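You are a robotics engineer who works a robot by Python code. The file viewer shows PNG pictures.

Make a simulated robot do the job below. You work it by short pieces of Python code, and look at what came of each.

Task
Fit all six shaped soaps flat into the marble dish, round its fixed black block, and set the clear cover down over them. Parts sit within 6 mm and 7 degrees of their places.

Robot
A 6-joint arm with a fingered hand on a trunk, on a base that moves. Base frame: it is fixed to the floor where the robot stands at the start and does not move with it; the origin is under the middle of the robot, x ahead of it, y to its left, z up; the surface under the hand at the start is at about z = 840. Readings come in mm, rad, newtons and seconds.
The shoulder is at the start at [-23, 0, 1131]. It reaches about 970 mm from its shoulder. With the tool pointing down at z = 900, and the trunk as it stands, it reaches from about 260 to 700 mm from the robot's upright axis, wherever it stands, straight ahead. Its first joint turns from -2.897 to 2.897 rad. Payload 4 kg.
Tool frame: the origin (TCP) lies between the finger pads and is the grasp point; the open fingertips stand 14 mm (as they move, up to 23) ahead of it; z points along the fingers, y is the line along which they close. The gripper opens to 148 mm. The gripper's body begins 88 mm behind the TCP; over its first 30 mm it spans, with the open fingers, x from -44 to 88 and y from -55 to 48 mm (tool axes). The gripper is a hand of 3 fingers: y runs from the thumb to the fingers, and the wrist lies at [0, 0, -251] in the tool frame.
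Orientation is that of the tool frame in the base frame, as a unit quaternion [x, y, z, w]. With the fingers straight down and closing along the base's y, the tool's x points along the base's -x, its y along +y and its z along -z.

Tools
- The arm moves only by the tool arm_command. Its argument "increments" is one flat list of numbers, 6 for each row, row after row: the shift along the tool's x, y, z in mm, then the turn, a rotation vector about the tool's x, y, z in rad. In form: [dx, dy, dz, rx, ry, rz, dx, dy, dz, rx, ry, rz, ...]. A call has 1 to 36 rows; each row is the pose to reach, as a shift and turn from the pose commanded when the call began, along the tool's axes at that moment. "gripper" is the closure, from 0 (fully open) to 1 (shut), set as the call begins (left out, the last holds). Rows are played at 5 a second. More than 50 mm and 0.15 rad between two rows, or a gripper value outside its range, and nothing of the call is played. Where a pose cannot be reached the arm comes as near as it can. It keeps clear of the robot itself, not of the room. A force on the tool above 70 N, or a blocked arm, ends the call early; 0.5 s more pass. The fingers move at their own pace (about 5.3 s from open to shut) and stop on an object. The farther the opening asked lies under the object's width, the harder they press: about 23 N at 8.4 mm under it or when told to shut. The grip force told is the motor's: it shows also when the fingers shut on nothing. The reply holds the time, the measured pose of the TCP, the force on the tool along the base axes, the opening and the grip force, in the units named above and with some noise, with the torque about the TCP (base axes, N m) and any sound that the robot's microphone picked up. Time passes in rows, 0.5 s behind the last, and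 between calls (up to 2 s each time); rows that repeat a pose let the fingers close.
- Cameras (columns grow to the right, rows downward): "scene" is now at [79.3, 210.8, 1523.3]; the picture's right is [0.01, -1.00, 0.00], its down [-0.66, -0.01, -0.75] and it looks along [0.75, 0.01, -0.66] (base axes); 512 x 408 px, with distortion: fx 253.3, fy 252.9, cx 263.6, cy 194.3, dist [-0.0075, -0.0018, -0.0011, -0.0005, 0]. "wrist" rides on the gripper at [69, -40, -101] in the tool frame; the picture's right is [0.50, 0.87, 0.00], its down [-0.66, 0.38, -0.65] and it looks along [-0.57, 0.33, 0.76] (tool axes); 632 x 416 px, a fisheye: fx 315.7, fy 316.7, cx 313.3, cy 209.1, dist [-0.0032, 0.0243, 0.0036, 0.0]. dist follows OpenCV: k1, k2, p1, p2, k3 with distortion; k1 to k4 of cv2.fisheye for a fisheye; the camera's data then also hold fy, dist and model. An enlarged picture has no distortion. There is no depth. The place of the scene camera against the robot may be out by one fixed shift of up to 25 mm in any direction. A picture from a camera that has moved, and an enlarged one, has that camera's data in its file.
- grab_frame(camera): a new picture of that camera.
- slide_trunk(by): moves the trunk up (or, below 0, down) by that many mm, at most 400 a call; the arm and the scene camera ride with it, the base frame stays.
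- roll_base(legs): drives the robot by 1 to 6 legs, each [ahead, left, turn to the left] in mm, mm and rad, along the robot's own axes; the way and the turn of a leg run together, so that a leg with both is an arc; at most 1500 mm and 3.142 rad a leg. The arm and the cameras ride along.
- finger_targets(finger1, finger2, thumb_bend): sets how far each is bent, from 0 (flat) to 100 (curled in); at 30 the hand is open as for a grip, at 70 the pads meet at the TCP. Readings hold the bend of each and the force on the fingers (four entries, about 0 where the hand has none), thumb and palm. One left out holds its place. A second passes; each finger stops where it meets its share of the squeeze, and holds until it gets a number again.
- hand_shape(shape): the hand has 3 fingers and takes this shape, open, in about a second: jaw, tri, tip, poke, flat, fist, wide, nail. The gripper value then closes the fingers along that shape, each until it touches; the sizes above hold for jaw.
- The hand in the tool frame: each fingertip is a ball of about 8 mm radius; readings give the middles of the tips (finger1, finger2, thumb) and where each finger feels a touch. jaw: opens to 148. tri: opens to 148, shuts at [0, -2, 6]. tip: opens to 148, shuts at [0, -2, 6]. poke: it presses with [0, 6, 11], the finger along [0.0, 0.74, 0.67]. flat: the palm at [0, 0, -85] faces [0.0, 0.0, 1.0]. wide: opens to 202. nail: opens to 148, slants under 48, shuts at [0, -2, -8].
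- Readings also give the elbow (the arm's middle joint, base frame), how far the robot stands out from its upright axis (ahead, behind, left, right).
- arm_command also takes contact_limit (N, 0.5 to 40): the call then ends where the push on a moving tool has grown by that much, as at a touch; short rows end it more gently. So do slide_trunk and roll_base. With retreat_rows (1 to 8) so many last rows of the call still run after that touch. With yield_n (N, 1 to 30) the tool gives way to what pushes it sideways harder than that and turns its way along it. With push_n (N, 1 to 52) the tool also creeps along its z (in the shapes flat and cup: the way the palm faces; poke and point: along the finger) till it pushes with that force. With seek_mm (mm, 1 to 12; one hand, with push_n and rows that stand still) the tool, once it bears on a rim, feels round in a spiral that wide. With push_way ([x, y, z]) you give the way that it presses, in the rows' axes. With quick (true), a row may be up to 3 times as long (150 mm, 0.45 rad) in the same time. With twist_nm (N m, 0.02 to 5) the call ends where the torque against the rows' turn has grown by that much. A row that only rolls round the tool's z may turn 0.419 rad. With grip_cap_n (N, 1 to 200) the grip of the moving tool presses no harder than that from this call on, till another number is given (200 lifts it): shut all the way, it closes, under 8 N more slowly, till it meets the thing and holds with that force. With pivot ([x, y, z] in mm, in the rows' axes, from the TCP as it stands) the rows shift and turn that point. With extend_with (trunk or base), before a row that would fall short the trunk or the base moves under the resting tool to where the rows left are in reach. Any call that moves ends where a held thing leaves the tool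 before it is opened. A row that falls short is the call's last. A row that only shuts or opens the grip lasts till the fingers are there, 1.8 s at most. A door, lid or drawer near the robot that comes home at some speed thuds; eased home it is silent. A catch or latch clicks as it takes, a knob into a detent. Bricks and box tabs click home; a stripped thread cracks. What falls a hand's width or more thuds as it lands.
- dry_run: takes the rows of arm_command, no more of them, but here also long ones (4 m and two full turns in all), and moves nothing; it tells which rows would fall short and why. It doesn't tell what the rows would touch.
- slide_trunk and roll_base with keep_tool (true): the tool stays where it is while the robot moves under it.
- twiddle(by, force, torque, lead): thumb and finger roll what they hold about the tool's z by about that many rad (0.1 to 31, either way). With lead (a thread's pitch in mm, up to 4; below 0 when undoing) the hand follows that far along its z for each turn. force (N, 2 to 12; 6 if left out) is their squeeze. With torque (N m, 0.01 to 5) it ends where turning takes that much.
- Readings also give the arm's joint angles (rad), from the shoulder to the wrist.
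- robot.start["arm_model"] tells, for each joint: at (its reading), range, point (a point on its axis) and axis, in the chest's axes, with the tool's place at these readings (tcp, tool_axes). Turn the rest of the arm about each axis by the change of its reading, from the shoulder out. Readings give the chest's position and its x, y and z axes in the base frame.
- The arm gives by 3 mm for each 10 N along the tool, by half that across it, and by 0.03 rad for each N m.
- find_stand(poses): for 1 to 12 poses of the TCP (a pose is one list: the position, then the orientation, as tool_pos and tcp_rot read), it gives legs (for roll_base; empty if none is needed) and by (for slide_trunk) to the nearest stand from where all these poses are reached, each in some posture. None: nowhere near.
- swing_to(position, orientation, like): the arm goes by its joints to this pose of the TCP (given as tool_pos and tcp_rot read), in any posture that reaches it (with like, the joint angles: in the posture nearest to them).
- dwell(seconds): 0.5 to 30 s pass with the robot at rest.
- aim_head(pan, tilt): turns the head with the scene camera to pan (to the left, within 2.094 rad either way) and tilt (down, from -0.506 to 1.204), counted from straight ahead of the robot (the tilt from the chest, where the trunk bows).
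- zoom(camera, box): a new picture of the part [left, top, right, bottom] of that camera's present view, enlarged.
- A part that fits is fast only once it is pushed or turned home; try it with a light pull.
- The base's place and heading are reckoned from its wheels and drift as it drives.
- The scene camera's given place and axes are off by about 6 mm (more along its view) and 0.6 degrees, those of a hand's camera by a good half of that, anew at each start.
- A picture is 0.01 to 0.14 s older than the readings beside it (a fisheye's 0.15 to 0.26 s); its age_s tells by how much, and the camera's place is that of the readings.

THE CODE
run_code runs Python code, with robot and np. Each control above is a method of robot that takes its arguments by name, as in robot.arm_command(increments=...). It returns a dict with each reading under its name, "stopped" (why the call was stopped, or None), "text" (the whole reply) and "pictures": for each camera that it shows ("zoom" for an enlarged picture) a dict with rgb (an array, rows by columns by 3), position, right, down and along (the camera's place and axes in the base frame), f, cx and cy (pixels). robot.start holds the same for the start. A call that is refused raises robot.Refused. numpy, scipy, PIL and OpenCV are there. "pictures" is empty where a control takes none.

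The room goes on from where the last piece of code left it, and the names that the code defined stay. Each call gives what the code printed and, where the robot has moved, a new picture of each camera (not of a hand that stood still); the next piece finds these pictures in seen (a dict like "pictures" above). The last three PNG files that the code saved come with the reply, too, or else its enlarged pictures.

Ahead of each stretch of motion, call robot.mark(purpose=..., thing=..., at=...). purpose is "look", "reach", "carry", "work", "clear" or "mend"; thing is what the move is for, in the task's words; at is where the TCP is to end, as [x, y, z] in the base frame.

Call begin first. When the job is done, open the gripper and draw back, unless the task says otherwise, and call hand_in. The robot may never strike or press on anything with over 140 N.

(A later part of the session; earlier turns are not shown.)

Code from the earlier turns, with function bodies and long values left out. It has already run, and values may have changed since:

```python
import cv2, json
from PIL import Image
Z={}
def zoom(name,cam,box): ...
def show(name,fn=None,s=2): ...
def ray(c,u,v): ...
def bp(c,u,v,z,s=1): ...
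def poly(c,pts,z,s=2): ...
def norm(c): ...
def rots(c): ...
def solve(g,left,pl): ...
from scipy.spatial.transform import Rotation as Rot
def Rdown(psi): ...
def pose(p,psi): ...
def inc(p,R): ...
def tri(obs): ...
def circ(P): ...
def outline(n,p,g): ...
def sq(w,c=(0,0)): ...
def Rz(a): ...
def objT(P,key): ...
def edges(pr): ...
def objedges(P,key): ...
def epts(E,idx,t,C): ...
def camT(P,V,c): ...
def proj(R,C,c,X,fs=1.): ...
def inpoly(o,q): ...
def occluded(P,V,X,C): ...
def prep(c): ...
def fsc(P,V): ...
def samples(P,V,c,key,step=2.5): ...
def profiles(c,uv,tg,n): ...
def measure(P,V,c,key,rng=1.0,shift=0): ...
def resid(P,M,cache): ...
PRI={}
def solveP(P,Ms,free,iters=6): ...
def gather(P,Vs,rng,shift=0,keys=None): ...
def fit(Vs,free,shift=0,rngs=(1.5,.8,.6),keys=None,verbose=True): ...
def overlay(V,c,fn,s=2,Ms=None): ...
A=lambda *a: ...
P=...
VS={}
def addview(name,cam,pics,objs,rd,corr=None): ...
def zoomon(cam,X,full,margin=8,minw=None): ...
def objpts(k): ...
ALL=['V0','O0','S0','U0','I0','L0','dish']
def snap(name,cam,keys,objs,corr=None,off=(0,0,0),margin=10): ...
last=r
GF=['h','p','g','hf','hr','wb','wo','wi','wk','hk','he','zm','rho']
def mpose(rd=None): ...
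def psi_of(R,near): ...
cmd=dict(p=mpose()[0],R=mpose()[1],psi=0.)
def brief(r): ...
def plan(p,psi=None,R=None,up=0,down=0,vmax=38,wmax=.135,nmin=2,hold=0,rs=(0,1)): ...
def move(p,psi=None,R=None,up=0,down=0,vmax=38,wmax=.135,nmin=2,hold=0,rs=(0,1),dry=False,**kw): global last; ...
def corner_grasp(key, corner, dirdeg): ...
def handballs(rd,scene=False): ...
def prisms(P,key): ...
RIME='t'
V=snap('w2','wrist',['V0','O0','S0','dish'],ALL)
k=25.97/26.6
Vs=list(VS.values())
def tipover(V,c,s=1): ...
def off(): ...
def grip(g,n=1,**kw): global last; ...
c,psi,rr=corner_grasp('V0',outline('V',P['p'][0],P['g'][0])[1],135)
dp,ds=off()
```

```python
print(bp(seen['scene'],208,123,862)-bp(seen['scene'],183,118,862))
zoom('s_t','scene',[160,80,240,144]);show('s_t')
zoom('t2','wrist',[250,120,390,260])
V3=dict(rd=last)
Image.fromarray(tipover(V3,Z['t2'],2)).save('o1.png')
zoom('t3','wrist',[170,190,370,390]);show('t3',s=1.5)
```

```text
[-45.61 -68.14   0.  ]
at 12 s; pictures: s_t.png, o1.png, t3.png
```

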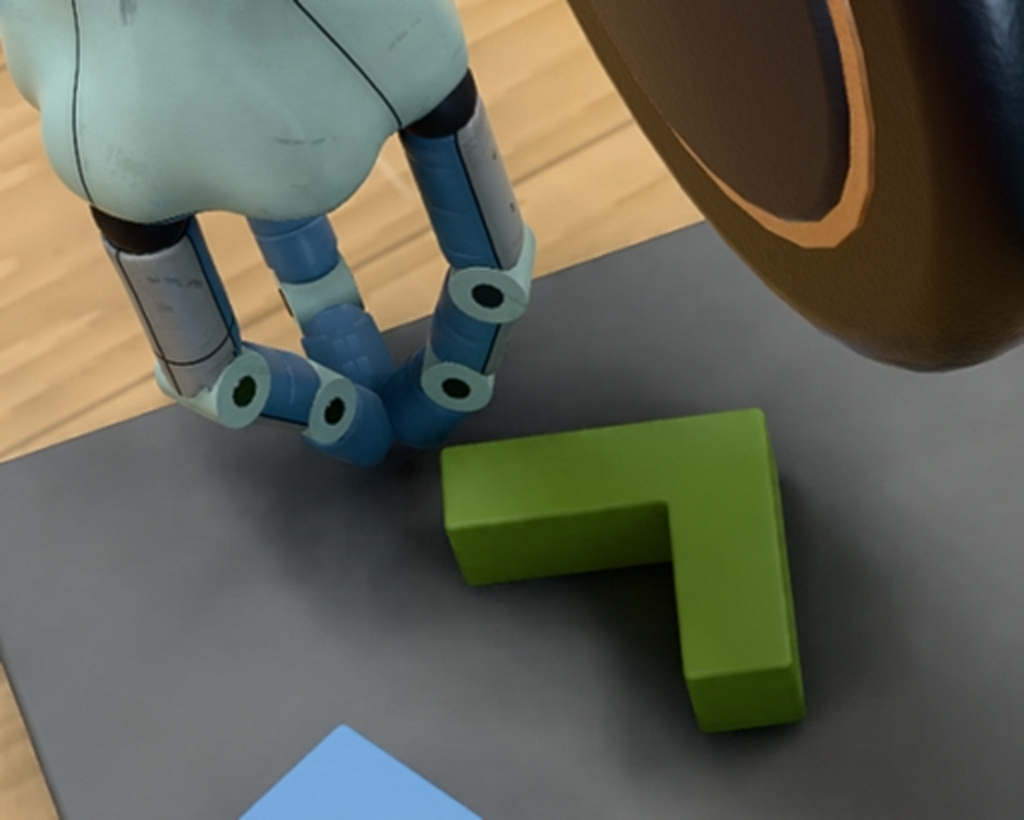

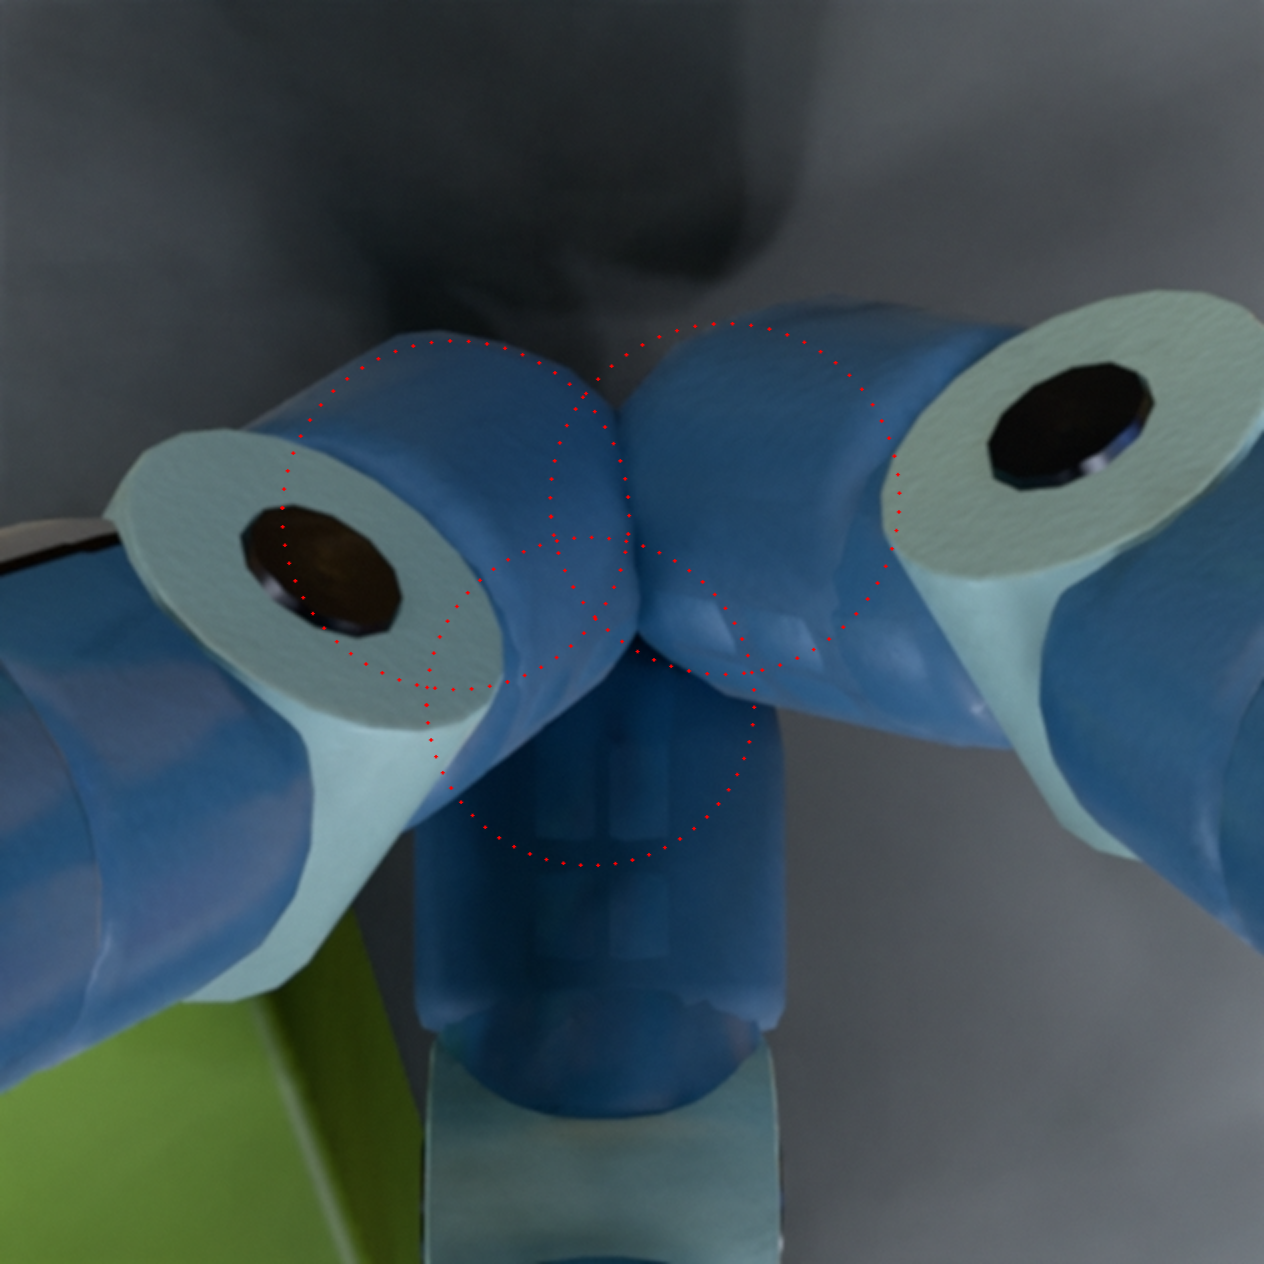

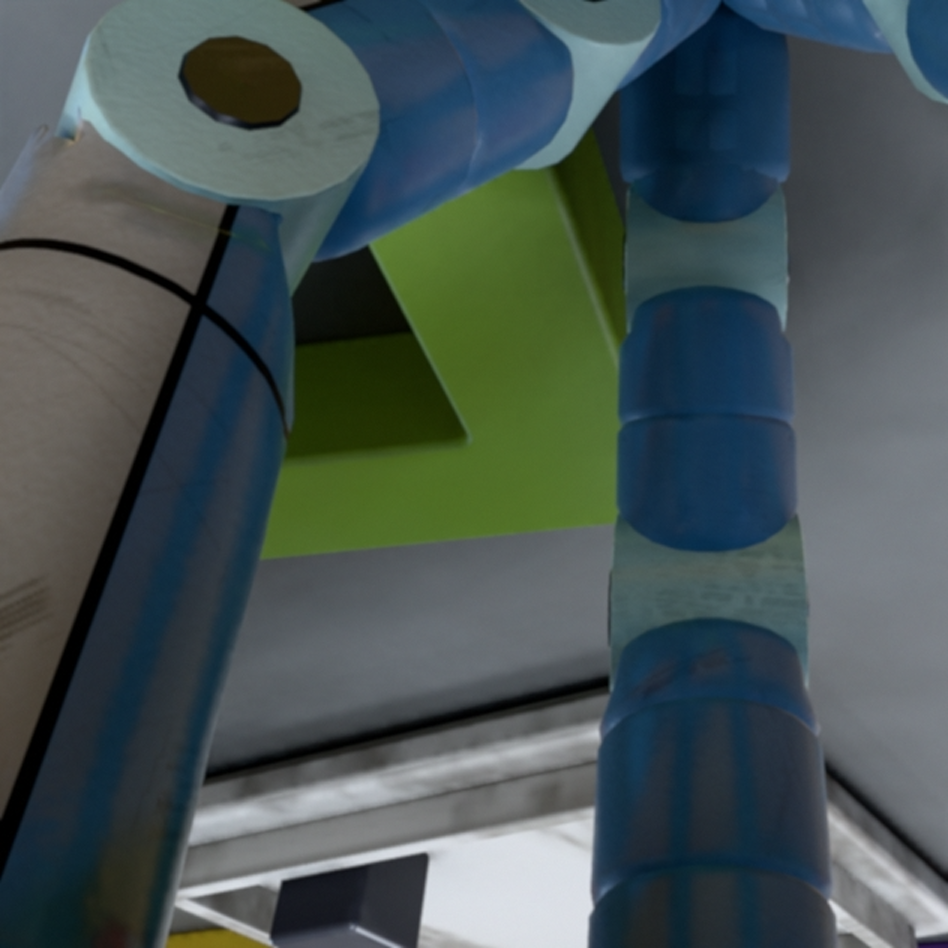

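```python
def corr_cam(V,c):
    R,C=camT(P,V,c);d=dict(c);d.update(position=C,right=R[:,0],down=R[:,1],along=R[:,2]);return d
cs=corr_cam(VS['s2'],Z['s_t'])
Q=poly(cs,[(443,447),(763,408),(792,665),(686,674),(668,501),(446,528)],P['zm'][0]+P['h'][0])
P['V1']=A(*((Q[0]+Q[2])/2)[:2],np.degrees(np.arctan2(*(Q[1]-Q[2])[1::-1])))
NOW=['V1']+ALL[1:]
V=snap('w3','wrist',['V1','O0','S0','dish'],NOW)
V2=snap('s3','scene',['V1','O0'],NOW,off=(15,3,0),margin=6);P['c_s3']=P['c_s2'].copy();PRI['c_s3']=(P['c_s2'].copy(),[.5,.5,.5,.06,.06,.06])
fit([V,V2],['V1','c_w3','c_s3'],shift=2)
Vs=list(VS.values());PRI['c_s3']=PRI['c_s2']
V2['corr']=['c_s2','c_s3'];P['c_s3']=np.zeros(6);PRI['c_s3']=PRI['c_w1']
fit(Vs,ALL+['V1']+GF+['c_'+V['name'] for V in Vs],rngs=(1,.8,.7))
def tipover(V,c,s=1):
    R,C=camT(P,V,c);p,Rt=mpose(V['rd']);im=cv2.resize(c['rgb'],None,fx=s,fy=s,interpolation=cv2.INTER_CUBIC)
    im=(255*(im/255.)**.7).astype(np.uint8)
    for t in V['rd']['fingertips']:
        x=p+Rt@t;v=(x-C)/np.linalg.norm(x-C);a=np.cross(v,[0,0,1]);a/=np.linalg.norm(a);b=np.cross(v,a)
        th=np.linspace(0,6.28,40);uv,_=proj(R,C,c,x+8*(np.outer(np.cos(th),a)+np.outer(np.sin(th),b)))
        for u in uv:cv2.circle(im,tuple(int(round(x*16)) for x in (u+.5)*s-.5),20,(255,0,0),-1,cv2.LINE_AA,4)
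    return im
zoom('s_t2','scene',[170,92,210,124])
Image.fromarray(tipover(VS['s3'],Z['s_t2'],2)).save('o1.png')
zoom('s_m','scene',[180,215,225,250]);show('s_m')
```

```text
[814.16 246.61 872.83] len 76.2 ang -101.1
   [799.55 171.8  872.83] len 76.4 ang 169.2
   [724.54 186.08 872.83] len 24.3 ang 76.0
   [730.41 209.66 872.83] len 50.6 ang -10.4
   [780.21 200.49 872.83] len 52.1 ang 78.8
   [790.31 251.62 872.83] len 24.4 ang -11.9
V1 [769.7  216.77 -10.68] +- [0.12 0.13 0.16]
c_w3 [-0.61 -1.3  -0.1   0.1  -0.11  0.12] +- [0.16 0.12 0.12 0.02 0.03 0.03]
c_s3 [ 4.71  8.94  3.52 -0.33 -0.29 -0.07] +- [0.42 0.41 0.45 0.03 0.03 0.05]
w3/V1 n37 0.15; w3/O0 n128 0.23; w3/S0 n115 0.22; w3/dish n118 0.33; s3/V1 n133 0.05; s3/O0 n140 0.08
V0 [815.13 284.    -5.57] +- [0.42 0.55 0.27]
O0 [709.39 294.12  32.95] +- [0.38 0.27 0.27]
S0 [ 796.01 -129.05   -9.21] +- [1.63 0.79 0.27]
U0 [ 575.37 -130.94   -3.23] +- [1.63 0.9  0.27]
I0 [558.09 -42.2   -2.64] +- [1.25 0.86 0.27]
L0 [524.01  53.76  15.27] +- [0.86 0.91 0.29]
dish [700.65  -3.32   5.79] +- [1.06 0.47 0.26]
V1 [769.55 216.41 -10.62] +- [0.3  0.39 0.3 ]
h [20.64] +- [0.07]
p [25.99] +- [0.05]
g [1.09] +- [0.06]
hf [9.62] +- [0.09]
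hr [11.27] +- [0.07]
wb [164.58] +- [0.3]
wo [140.96] +- [0.26]
wi [130.98] +- [0.25]
wk [24.29] +- [0.09]
hk [23.13] +- [0.11]
he [-0.56 -0.86  4.86 -0.07  0.11  0.39] +- [0.75 2.38 2.78 0.04 0.17 0.2 ]
zm [852.87] +- [3.61]
rho [0.47] +- [0.09]
c_s1 [ 5.11  7.86  4.66 -0.28 -0.33 -0.11] +- [2.84 2.05 3.52 0.03 0.11 0.23]
c_s0 [ 2.05  8.63 -0.36 -0.38 -0.17 -0.15] +- [2.9  2.81 2.79 0.04 0.2  0.17]
c_w0 [-1.72  2.28  0.44 -0.04  0.1   0.11] +- [1.   0.55 0.58 0.05 0.05 0.04]
c_w1 [ 0.01 -0.05  0.05 -0.08  0.01 -0.03] +- [0.3  0.3  0.3  0.04 0.04 0.04]
c_s2 [ 5.07  8.2   4.82 -0.33 -0.28 -0.12] +- [2.01 1.75 3.44 0.04 0.11 0.23]
c_w2 [ 0.34  0.66  0.05  0.02  0.05 -0.02] +- [0.24 0.22 0.22 0.04 0.04 0.04]
c_w3 [-0.34 -0.63 -0.09  0.06 -0.07  0.05] +- [0.24 0.23 0.23 0.04 0.04 0.04]
c_s3 [-0.05 -0.06  0.02  0.01 -0.02  0.01] +- [0.28 0.28 0.29 0.02 0.02 0.05]
s1/O0 n88 0.15; s1/S0 n184 0.08; s1/U0 n205 0.08; s1/I0 n138 0.06; s1/L0 n142 0.07; s1/dish n365 0.08; s0/S0 n181 0.07; s0/dish n401 0.09; s0/U0 n206 0.07; s0/I0 n138 0.07; s0/L0 n143 0.07; w0/V0 n203 0.06; w0/O0 n141 0.11; w0/U0 n211 0.13; w0/S0 n51 0.13; w0/I0 n100 0.12; w0/L0 n68 0.07; w1/V0 n133 0.06; w1/O0 n88 0.04; w1/S0 n169 0.08; w1/dish n290 0.18; s2/V0 n154 0.10; s2/O0 n140 0.04; s2/S0 n182 0.07; s2/U0 n208 0.05; s2/I0 n139 0.07; s2/L0 n141 0.04; s2/dish n391 0.12; w2/V0 n63 0.03; w2/O0 n53 0.08; w2/S0 n152 0.11; w2/U0 n187 0.30; w2/I0 n66 0.37; w2/dish n206 0.21; w3/V1 n38 0.05; w3/O0 n129 0.16; w3/S0 n110 0.09; w3/dish n117 0.36; s3/V1 n133 0.05; s3/O0 n140 0.06
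at 12 s; pictures: o1.png, s_m.png
```

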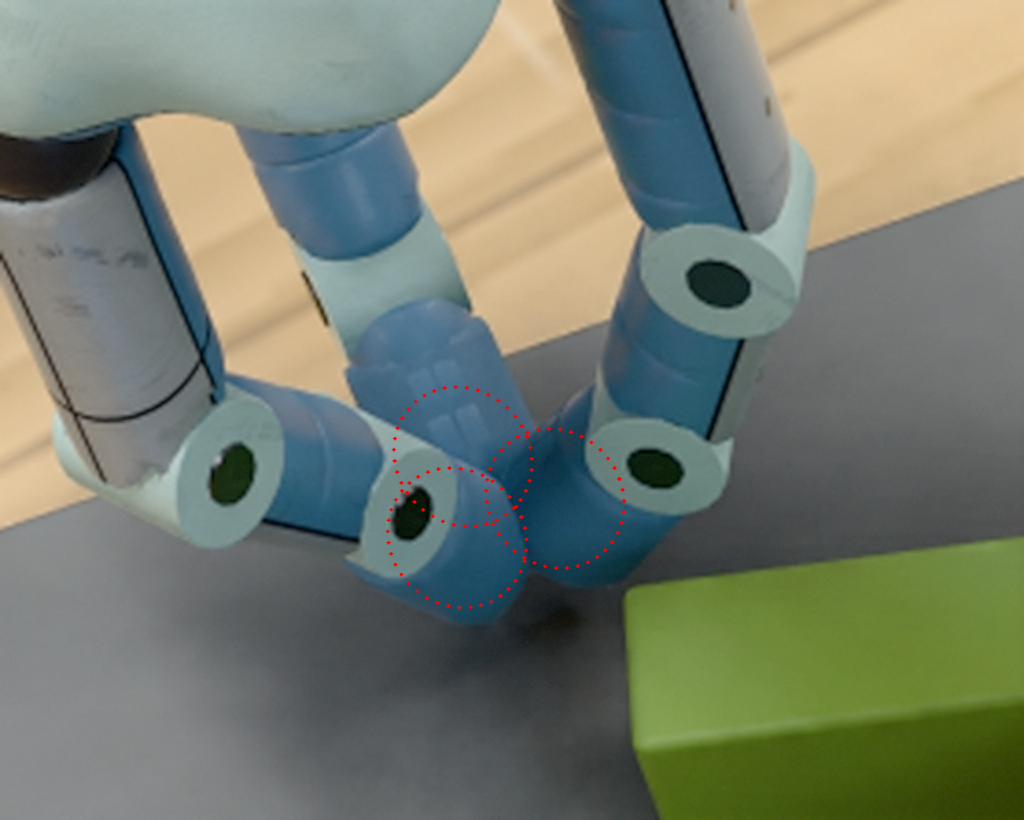

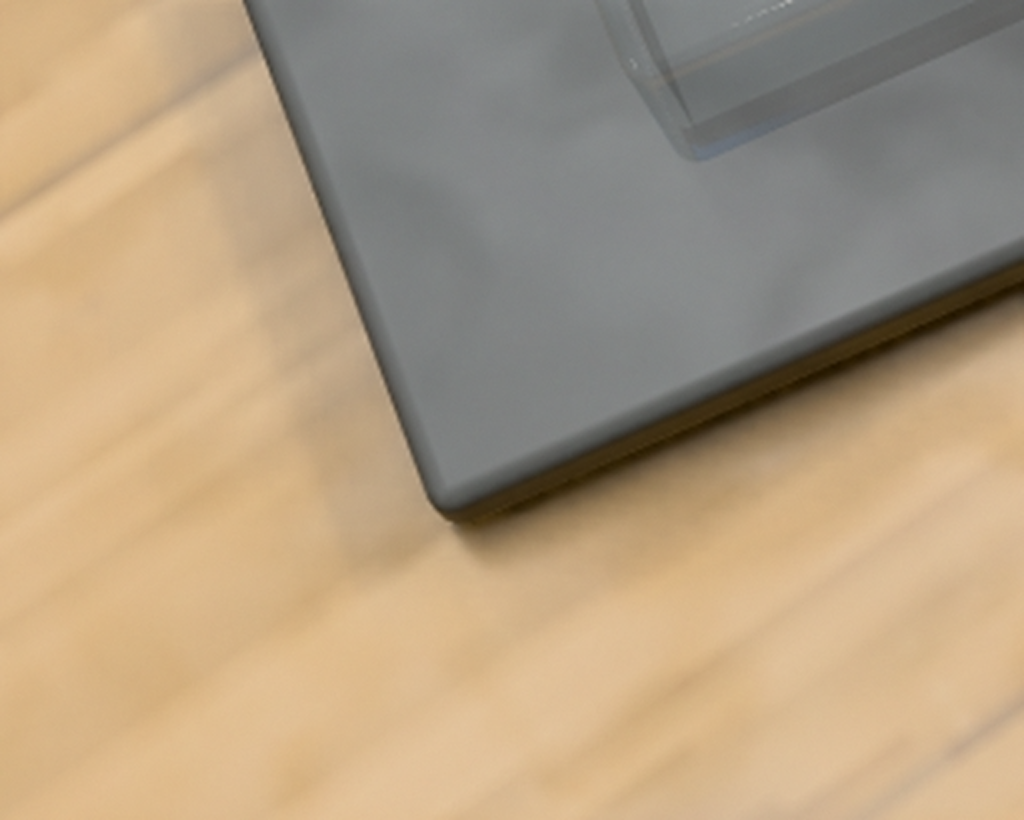

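```python
c,psi,rr=corner_grasp('V1',outline('V',P['p'][0],P['g'][0])[1],135);print(c,psi-360,rr)
robot.mark(purpose='mend',thing='green V-shaped soap',at=[float(c[0]),float(c[1]),871.])
move([c[0],c[1],897],psi-360,up=55,down=20,nmin=9,gripper=1-52/148)
V=snap('w4','wrist',['V1','O0','S0','dish'],NOW)
fit([V],['c_w4'],shift=2)
Image.fromarray(tipover(V,V['pics'][0],1.5)).save('o1.png')
```

```text
[787.78 189.77 852.87] -145.62291299412118 24.448517351141195
t 14.6 stop None | p [789.3 191.6 897. ] psi -145.45 tilt [0.04 0.25] | cmd [787.78 189.77 897.  ] -145.62
   F [0.0, -0.5, 0.1] M [-0.01, 0.03, 0.0] w 52.0 grip 0.1 ff [0.1, 0.0, 0.0, 0.1, 0.0, 0.0] bend [56.0, 56.0, 56.0] tips [[28.7, 16.6, 5.6], [-28.8, 17.4, 5.7], [0.0, -34.0, 5.8]]
   q [-0.241, 0.792, 0.0, 1.311, -0.035, 0.913, 1.229] chest [159.0, 44.5, 1134.1] [211.4, 41.8, 0.004]
   > joints allow a turn about the tool's z of: [1.745, -4.189]
c_w4 [-0.52  0.96 -1.35  0.05 -0.1  -0.04] +- [0.11 0.11 0.08 0.02 0.03 0.02]
w4/V1 n82 0.15; w4/O0 n128 0.23; w4/S0 n28 0.09; w4/dish n249 0.16
at 15 s; pictures: scene, wrist, o1.png
```

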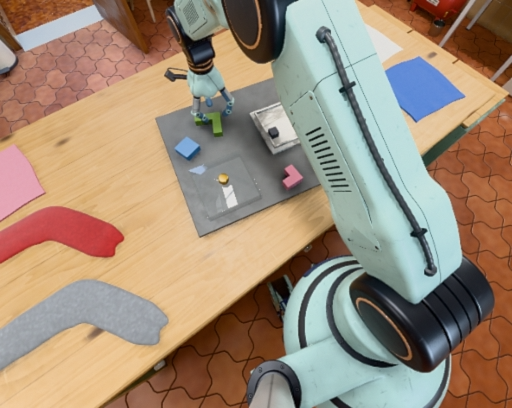

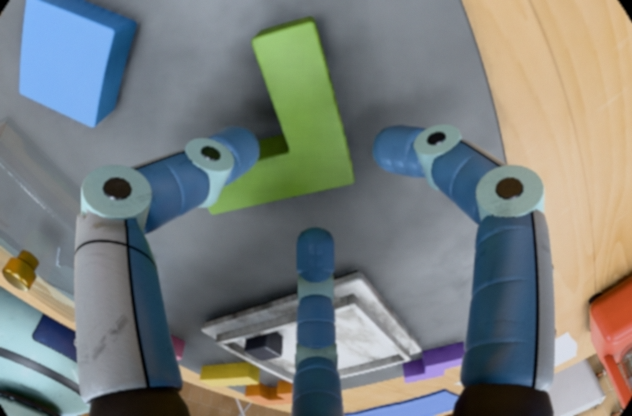

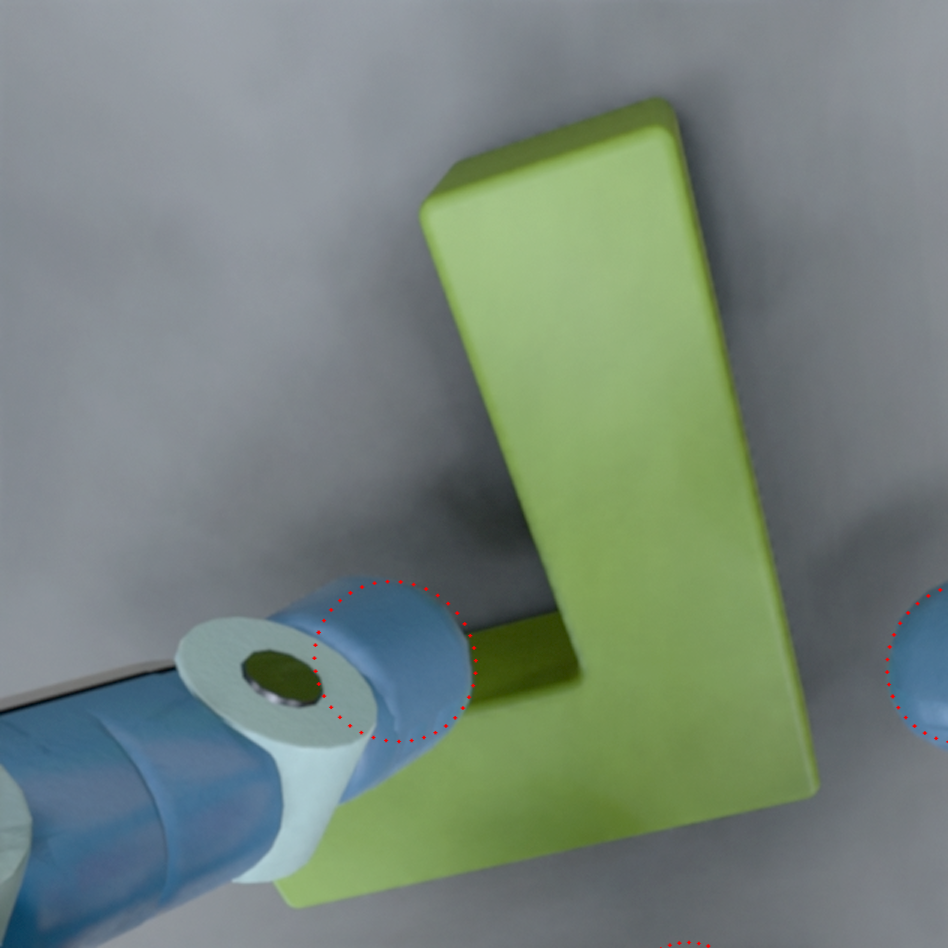

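```python
V=snap('w4','wrist',['V1','O0','S0','dish'],NOW);brief(V['rd'])
fit([V],['c_w4'],shift=2)
print(robot.dry_run(increments=[0.]*6)['text'])
p,R=mpose(V['rd']);print([p+R@t for t in V['rd']['fingertips']])
```

```text
t 14.6 stop None | p [789.3 191.6 897. ] psi -145.45 tilt [0.04 0.25] | cmd [787.78 189.77 897.  ] -145.62
   F [0.0, -0.5, 0.1] M [-0.01, 0.03, 0.0] w 52.0 grip 0.1 ff [0.1, 0.0, 0.0, 0.1, 0.0, 0.0] bend [56.0, 56.0, 56.0] tips [[28.7, 16.6, 5.6], [-28.8, 17.4, 5.7], [0.0, -34.0, 5.8]]
   q [-0.241, 0.792, 0.0, 1.311, -0.035, 0.913, 1.229] chest [159.0, 44.5, 1134.1] [211.4, 41.8, 0.004]
   > joints allow a turn about the tool's z of: [1.745, -4.189]
c_w4 [-0.53  0.93 -1.36  0.04 -0.1  -0.04] +- [0.11 0.11 0.08 0.02 0.03 0.02]
w4/V1 n82 0.16; w4/O0 n128 0.22; w4/S0 n29 0.10; w4/dish n250 0.16
every row is in reach
fingertips at the last pose, as now bent (base frame): [[821.0, 193.0, 891.0], [773.0, 160.0, 891.0], [769.0, 218.0, 891.0]]
[array([822.36, 194.23, 891.44]), array([775.45, 160.96, 891.15]), array([770.02, 219.63, 891.31])]
at 15 s; pictures: scene, wrist, 094_zoom.png, 095_zoom.png, 096_zoom.png
```

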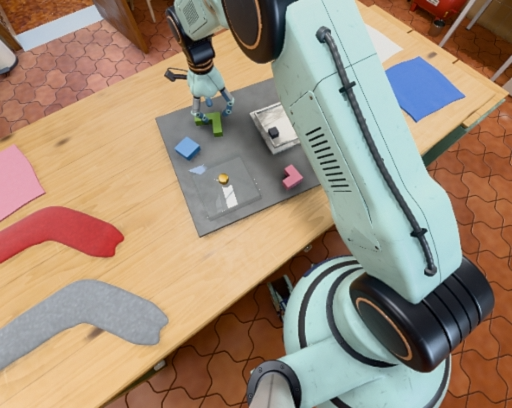

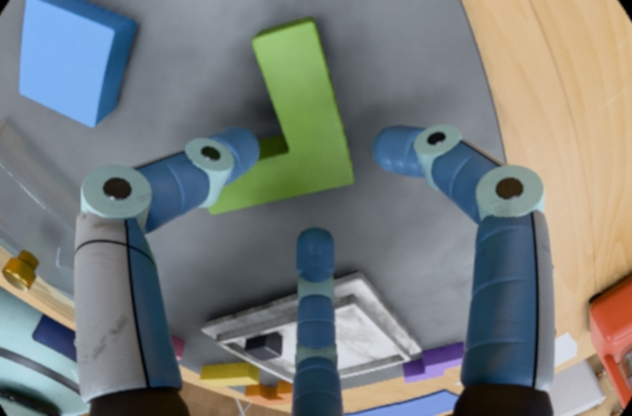

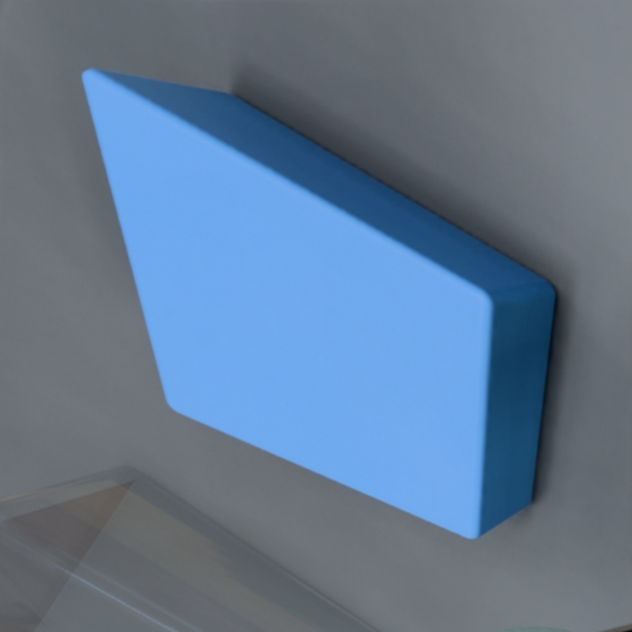

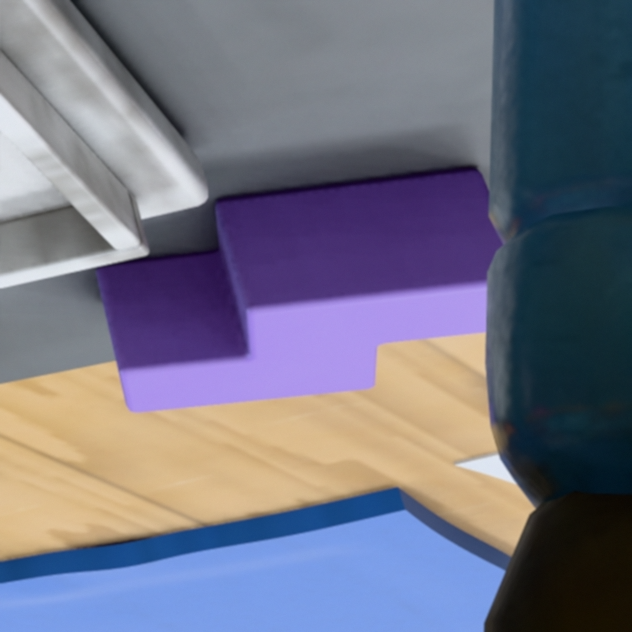

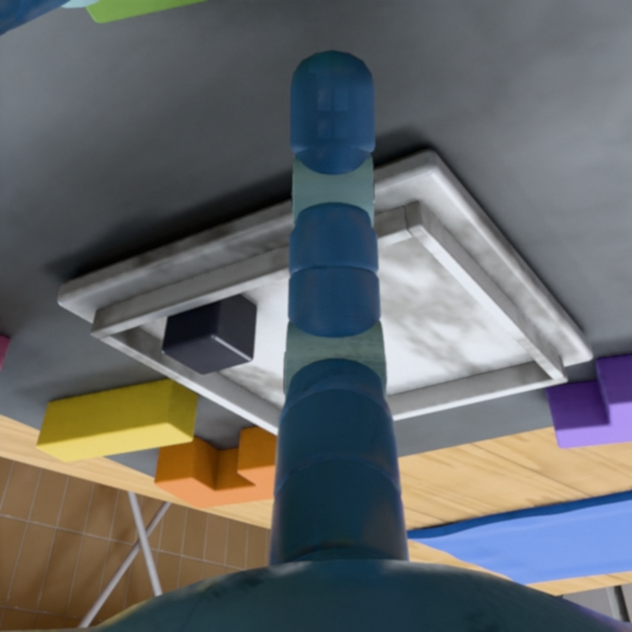

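```python
move([c[0]-.4,c[1]-.5,871.3],psi-360,vmax=12,hold=1,gripper=1-45/148)
V=snap('w5','wrist',['V1','O0','dish'],NOW)
fit([V],['c_w5'],shift=2)
def truetool(V):
    c=V['pics'][0];R1,C1=camT(P,V,c);R0,C0=camT(P,dict(corr=['he']),c);p,R=mpose(V['rd']);D=R1@R0.T
    return C1+D@(p-C0),D@R
def tips_in(V,key):
    p,R=truetool(V);Ro,t=objT(P,key);return np.array([Ro.T@(p+R@x-t) for x in V['rd']['fingertips']])
print(truetool(V)[0],tips_in(V,'V1'),outline('V',26,1.1),sep='\n')
Image.fromarray(tipover(V,V['pics'][0],1.5)).save('o1.png')
zoom('s_t','scene',[180,90,244,141]);show('s_t')
```

```text
t 15.5 stop None | p [788.1 189.3 870.2] psi -145.45 tilt [-0.03  0.11] | cmd [787.38 189.27 871.3 ] -145.62
   F [-0.1, -0.2, -0.4] M [-0.02, -0.03, -0.01] w 45.4 grip 0.1 ff [0.0, 0.1, 0.0, 0.0, 0.0, 0.1] bend [58.0, 58.0, 58.0] tips [[25.3, 14.0, 6.3], [-25.2, 15.3, 6.1], [-0.1, -30.2, 6.0]]
   q [-0.237, 0.833, 0.0, 1.316, -0.035, 0.869, 1.227] chest [159.0, 44.5, 1134.1] [211.4, 41.8, 0.004]
   > joints allow a turn about the tool's z of: [1.745, -4.189]
c_w5 [-0.41  1.   -0.24 -0.05  0.01 -0.03] +- [0.11 0.1  0.09 0.02 0.04 0.03]
w5/V1 n83 0.15; w5/O0 n131 0.16; w5/dish n216 0.21
[787.45 188.86 871.1 ]
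[[ 50.43 -15.69  11.91]
 [ 15.77 -52.44  12.12]
 [  1.17  -2.57  12.29]]
[[-38.45 -38.45]
 [ 38.45 -38.45]
 [ 38.45  38.45]
 [ 13.55  38.45]
 [ 13.55 -13.55]
 [-38.45 -13.55]]
at 16 s; pictures: scene, wrist, o1.png, s_t.png
```

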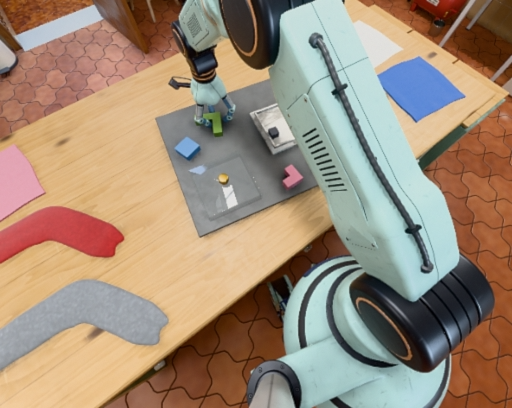

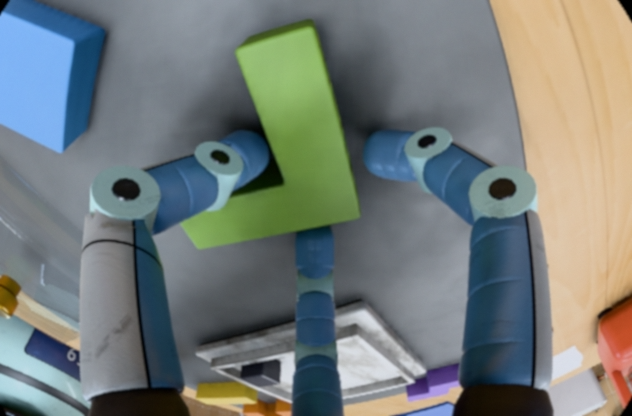

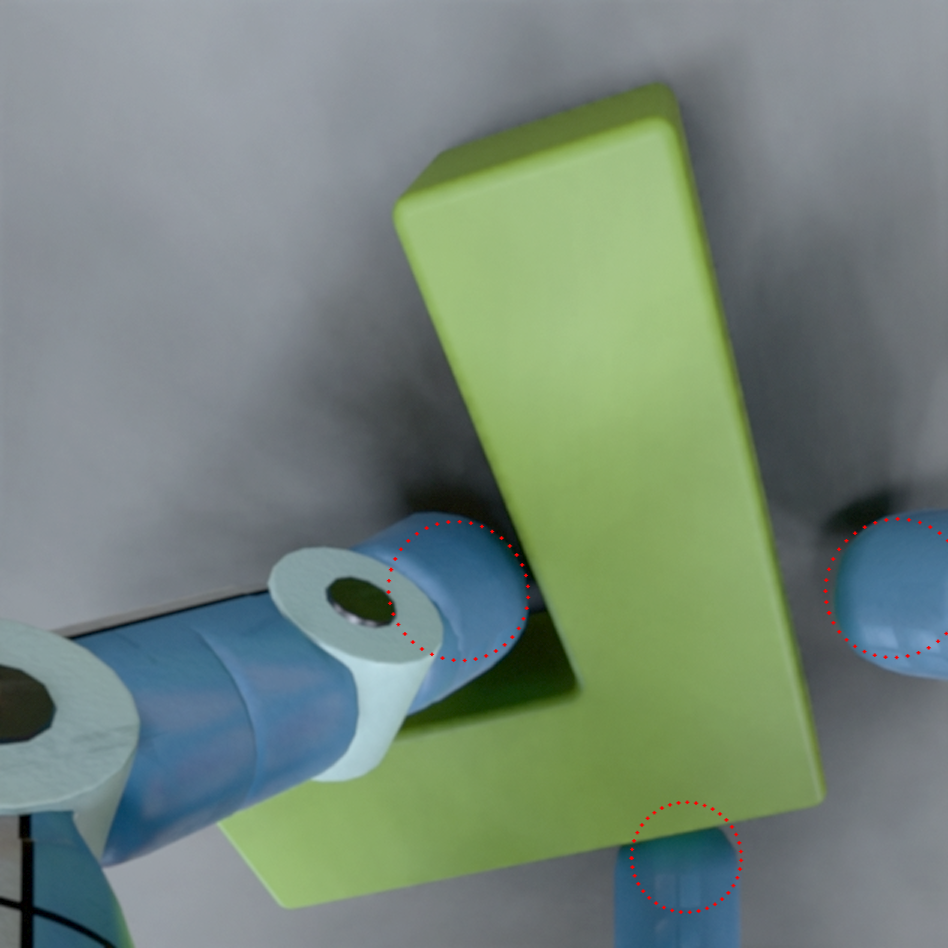

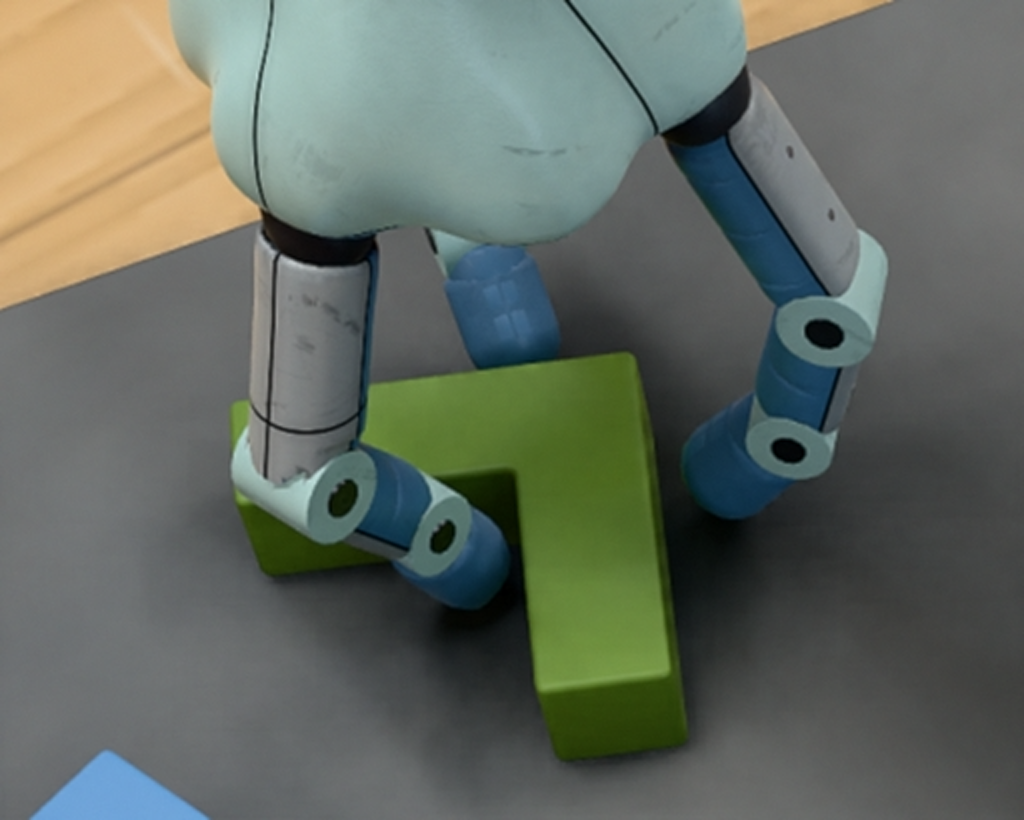

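```python
grip(1-28.5/148,grip_cap_n=5)
P['V2']=np.r_[P['V1'],P['zm'][0],0,0]
V=snap('w6','wrist',['V2','O0','dish'],['V2']+NOW[1:])
fit([V],['c_w6'],shift=2,keys=['O0','dish']);fit([V],['V2'],shift=3,keys=['V2'])
print(truetool(V)[0],tips_in(V,'V2'),sep='\n')
Image.fromarray(tipover(V,V['pics'][0],1.5)).save('o1.png')
zoom('s_t','scene',[180,90,244,141]);show('s_t')
```

```text
t 16.7 stop None | p [788.  189.2 870.1] psi -145.45 tilt [-0.03  0.11] | cmd [787.38 189.27 871.3 ] -145.62
   F [0.6, -0.7, -0.1] M [-0.01, 0.0, 0.02] w 33.1 grip 4.6 ff [2.5, 2.5, 0.0, 0.0, 2.6, 0.0] bend [62.0, 63.0, 61.0] tips [[20.3, 10.5, 5.5], [-19.6, 11.5, 4.5], [-0.1, -23.1, 5.6]]
   q [-0.237, 0.833, 0.0, 1.316, -0.035, 0.867, 1.227] chest [158.9, 44.4, 1134.1] [211.4, 41.8, 0.004]
   > mean force: [0.03, -0.01, -0.17]
   > touch: [[15.4, 7.6, 5.3], [-15.4, 6.9, 5.4], [0.1, -18.9, 4.7]]
   > joints allow a turn about the tool's z of: [1.745, -4.189]
c_w6 [-0.32  0.28  0.51 -0.04  0.05  0.01] +- [0.15 0.14 0.1  0.03 0.04 0.03]
w6/O0 n136 0.15; w6/dish n208 0.19
V2 [769.65 215.92 -10.18 852.21  -0.96  -0.29] +- [0.3  0.39 0.39 0.58 0.64 0.53]
w6/V2 n73 0.03
[787.55 188.74 869.94]
[[ 44.33 -16.93  11.61]
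 [ 16.71 -45.75  12.36]
 [  6.19  -7.44  11.99]]
at 17 s; pictures: scene, wrist, o1.png, s_t.png
```

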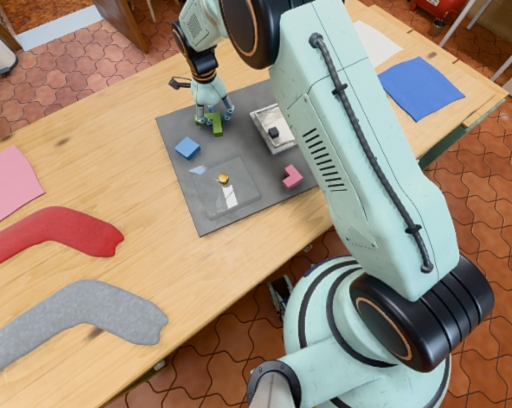

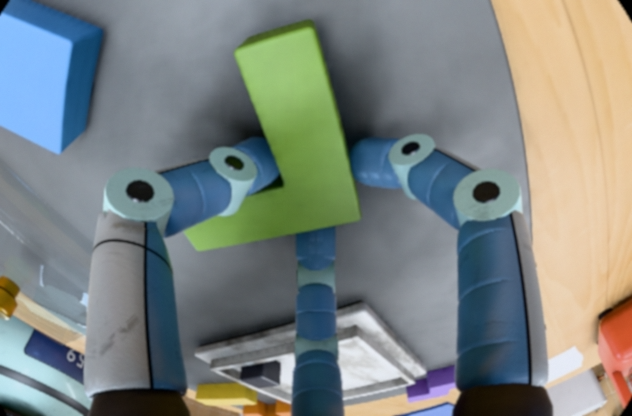

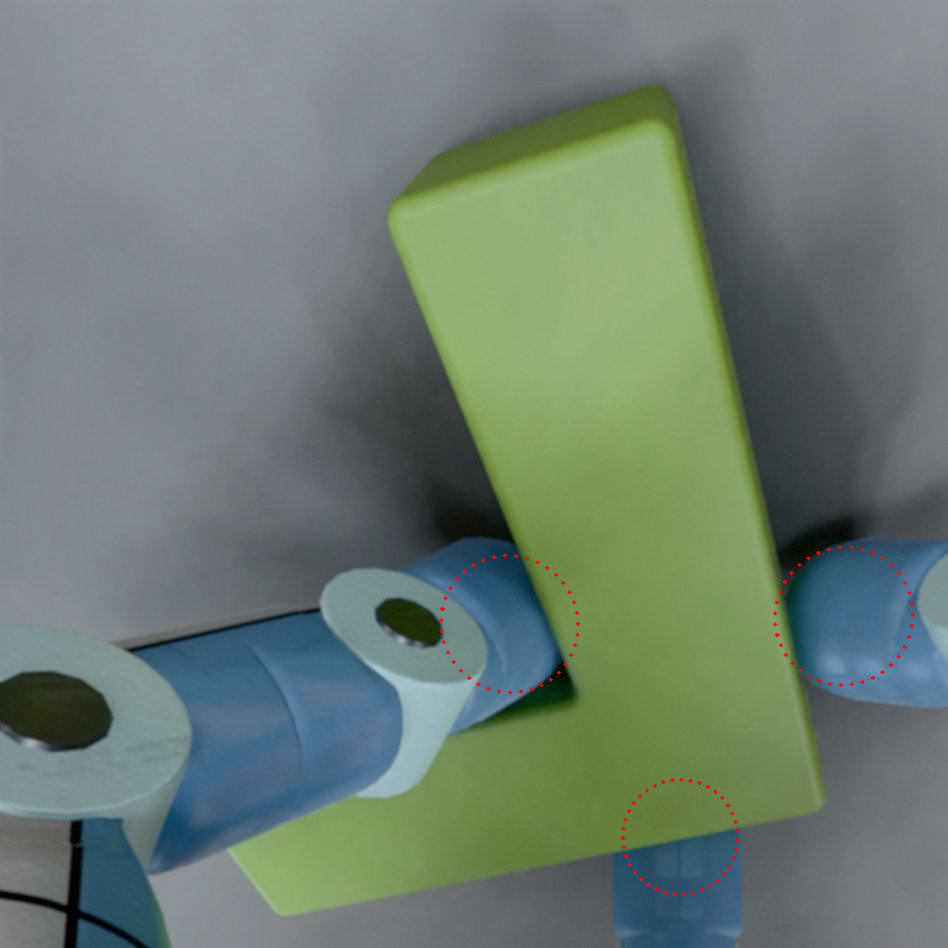

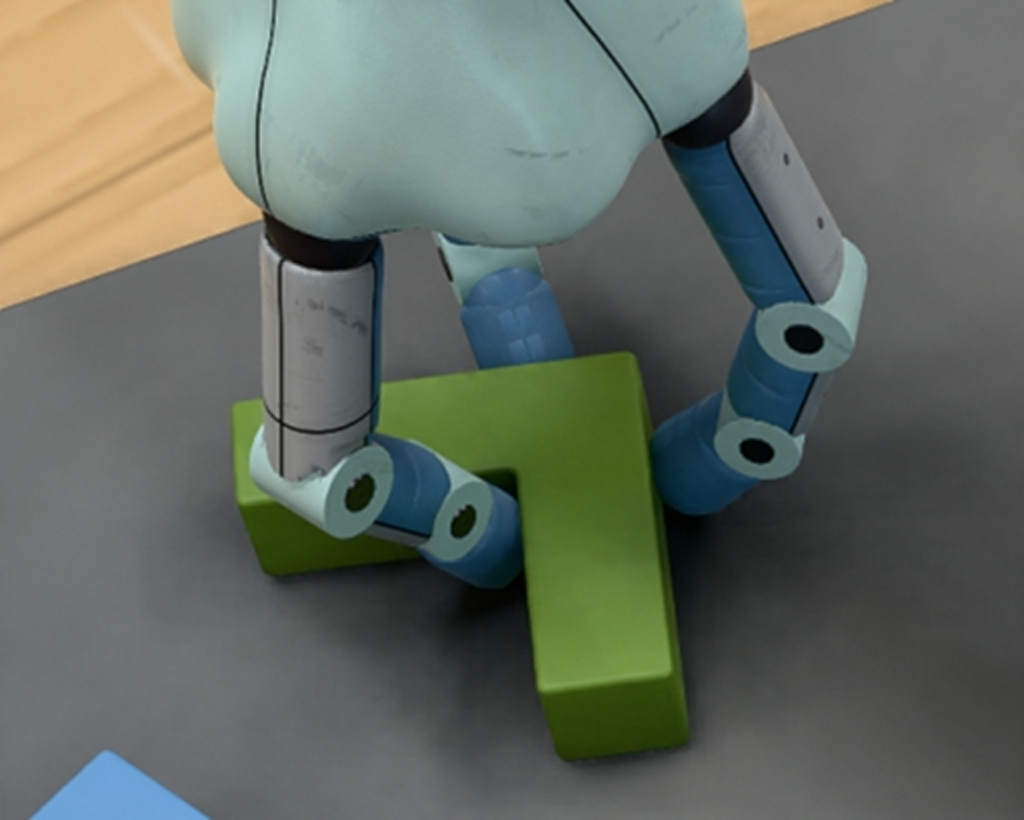

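```python
def inhand(V,key):
    p,R=truetool(V);Ro,t=objT(P,key);return R.T@Ro,R.T@(t-p)
def toP(Ro,t,near):
    z=Ro[:,2];ax=np.cross([0,0,1],z);s=np.linalg.norm(ax);rv=ax/max(s,1e-9)*np.arcsin(s)
    M=Rot.from_rotvec(-rv).as_matrix()@Ro;a=np.degrees(np.arctan2(M[1,0],M[0,0]))
    return A(t[0],t[1],near+(a-near+180)%360-180,t[2],*np.degrees(rv[:2]))
def predict(H,near=0):
    p,R=mpose();return toP(R@H[0],p+R@H[1],near)
H=inhand(V,'V2');print(H)
robot.mark(purpose='carry',thing='green V-shaped soap',at=[744.,50.,887.])
move(cmd['p']+[-2,-6,32],up=15,vmax=9,hold=1)
P['V3']=predict(H)
V=snap('w7','wrist',['V3','O0','dish'],['V3']+NOW[1:])
fit([V],['c_w7'],shift=2,keys=['O0','dish']);fit([V],['V3'],shift=3,keys=['V3'])
print(truetool(V)[0],tips_in(V,'V3'),inhand(V,'V3'),sep='\n')
overlay(V,V['pics'][0],'o1.png',1.5)
zoom('s_t','scene',[180,85,244,136]);show('s_t')
```

```text
(array([[ 0.71,  0.7 ,  0.01],
       [ 0.7 , -0.71, -0.02],
       [-0.01,  0.02, -1.  ]]), array([  0.68, -32.53,  17.76]))
t 18.0 stop None | p [785.4 183.5 902.7] psi -145.45 tilt [0.04 0.25] | cmd [785.38 183.27 903.3 ] -145.62
   F [-0.1, 0.7, -0.9] M [-0.02, -0.01, -0.02] w 33.4 grip 5.3 ff [2.9, 2.8, 0.0, 0.1, 3.2, 0.0] bend [63.0, 63.0, 61.0] tips [[20.3, 10.5, 5.5], [-19.6, 11.5, 4.5], [-0.1, -23.1, 5.6]]
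   q [-0.23, 0.77, 0.0, 1.339, -0.033, 0.909, 1.218] chest [158.9, 44.4, 1134.1] [211.4, 41.8, 0.004]
   > touch: [[15.3, 7.1, 5.1], [-15.0, 7.0, 4.3], [0.6, -18.4, 4.7]]
   > joints allow a turn about the tool's z of: [1.745, -4.189]
c_w7 [-0.93  0.45  0.12  0.01 -0.05  0.  ] +- [0.15 0.15 0.08 0.03 0.04 0.03]
w7/O0 n132 0.08; w7/dish n245 0.17
V3 [766.2  209.7   -9.99 883.7   -1.81  -0.45] +- [34.74 63.07 27.55 71.87 93.08 15.05]
w7/V3 n42 0.02
[784.29 183.58 902.89]
[[ 44.36 -16.2   12.64]
 [ 16.61 -44.91  13.04]
 [  6.26  -6.55  13.4 ]]
(array([[ 0.71,  0.7 ,  0.01],
       [ 0.7 , -0.71, -0.03],
       [-0.01,  0.03, -1.  ]]), array([ -0.17, -31.69,  19.31]))
at 18 s; pictures: scene, wrist, o1.png, s_t.png
```

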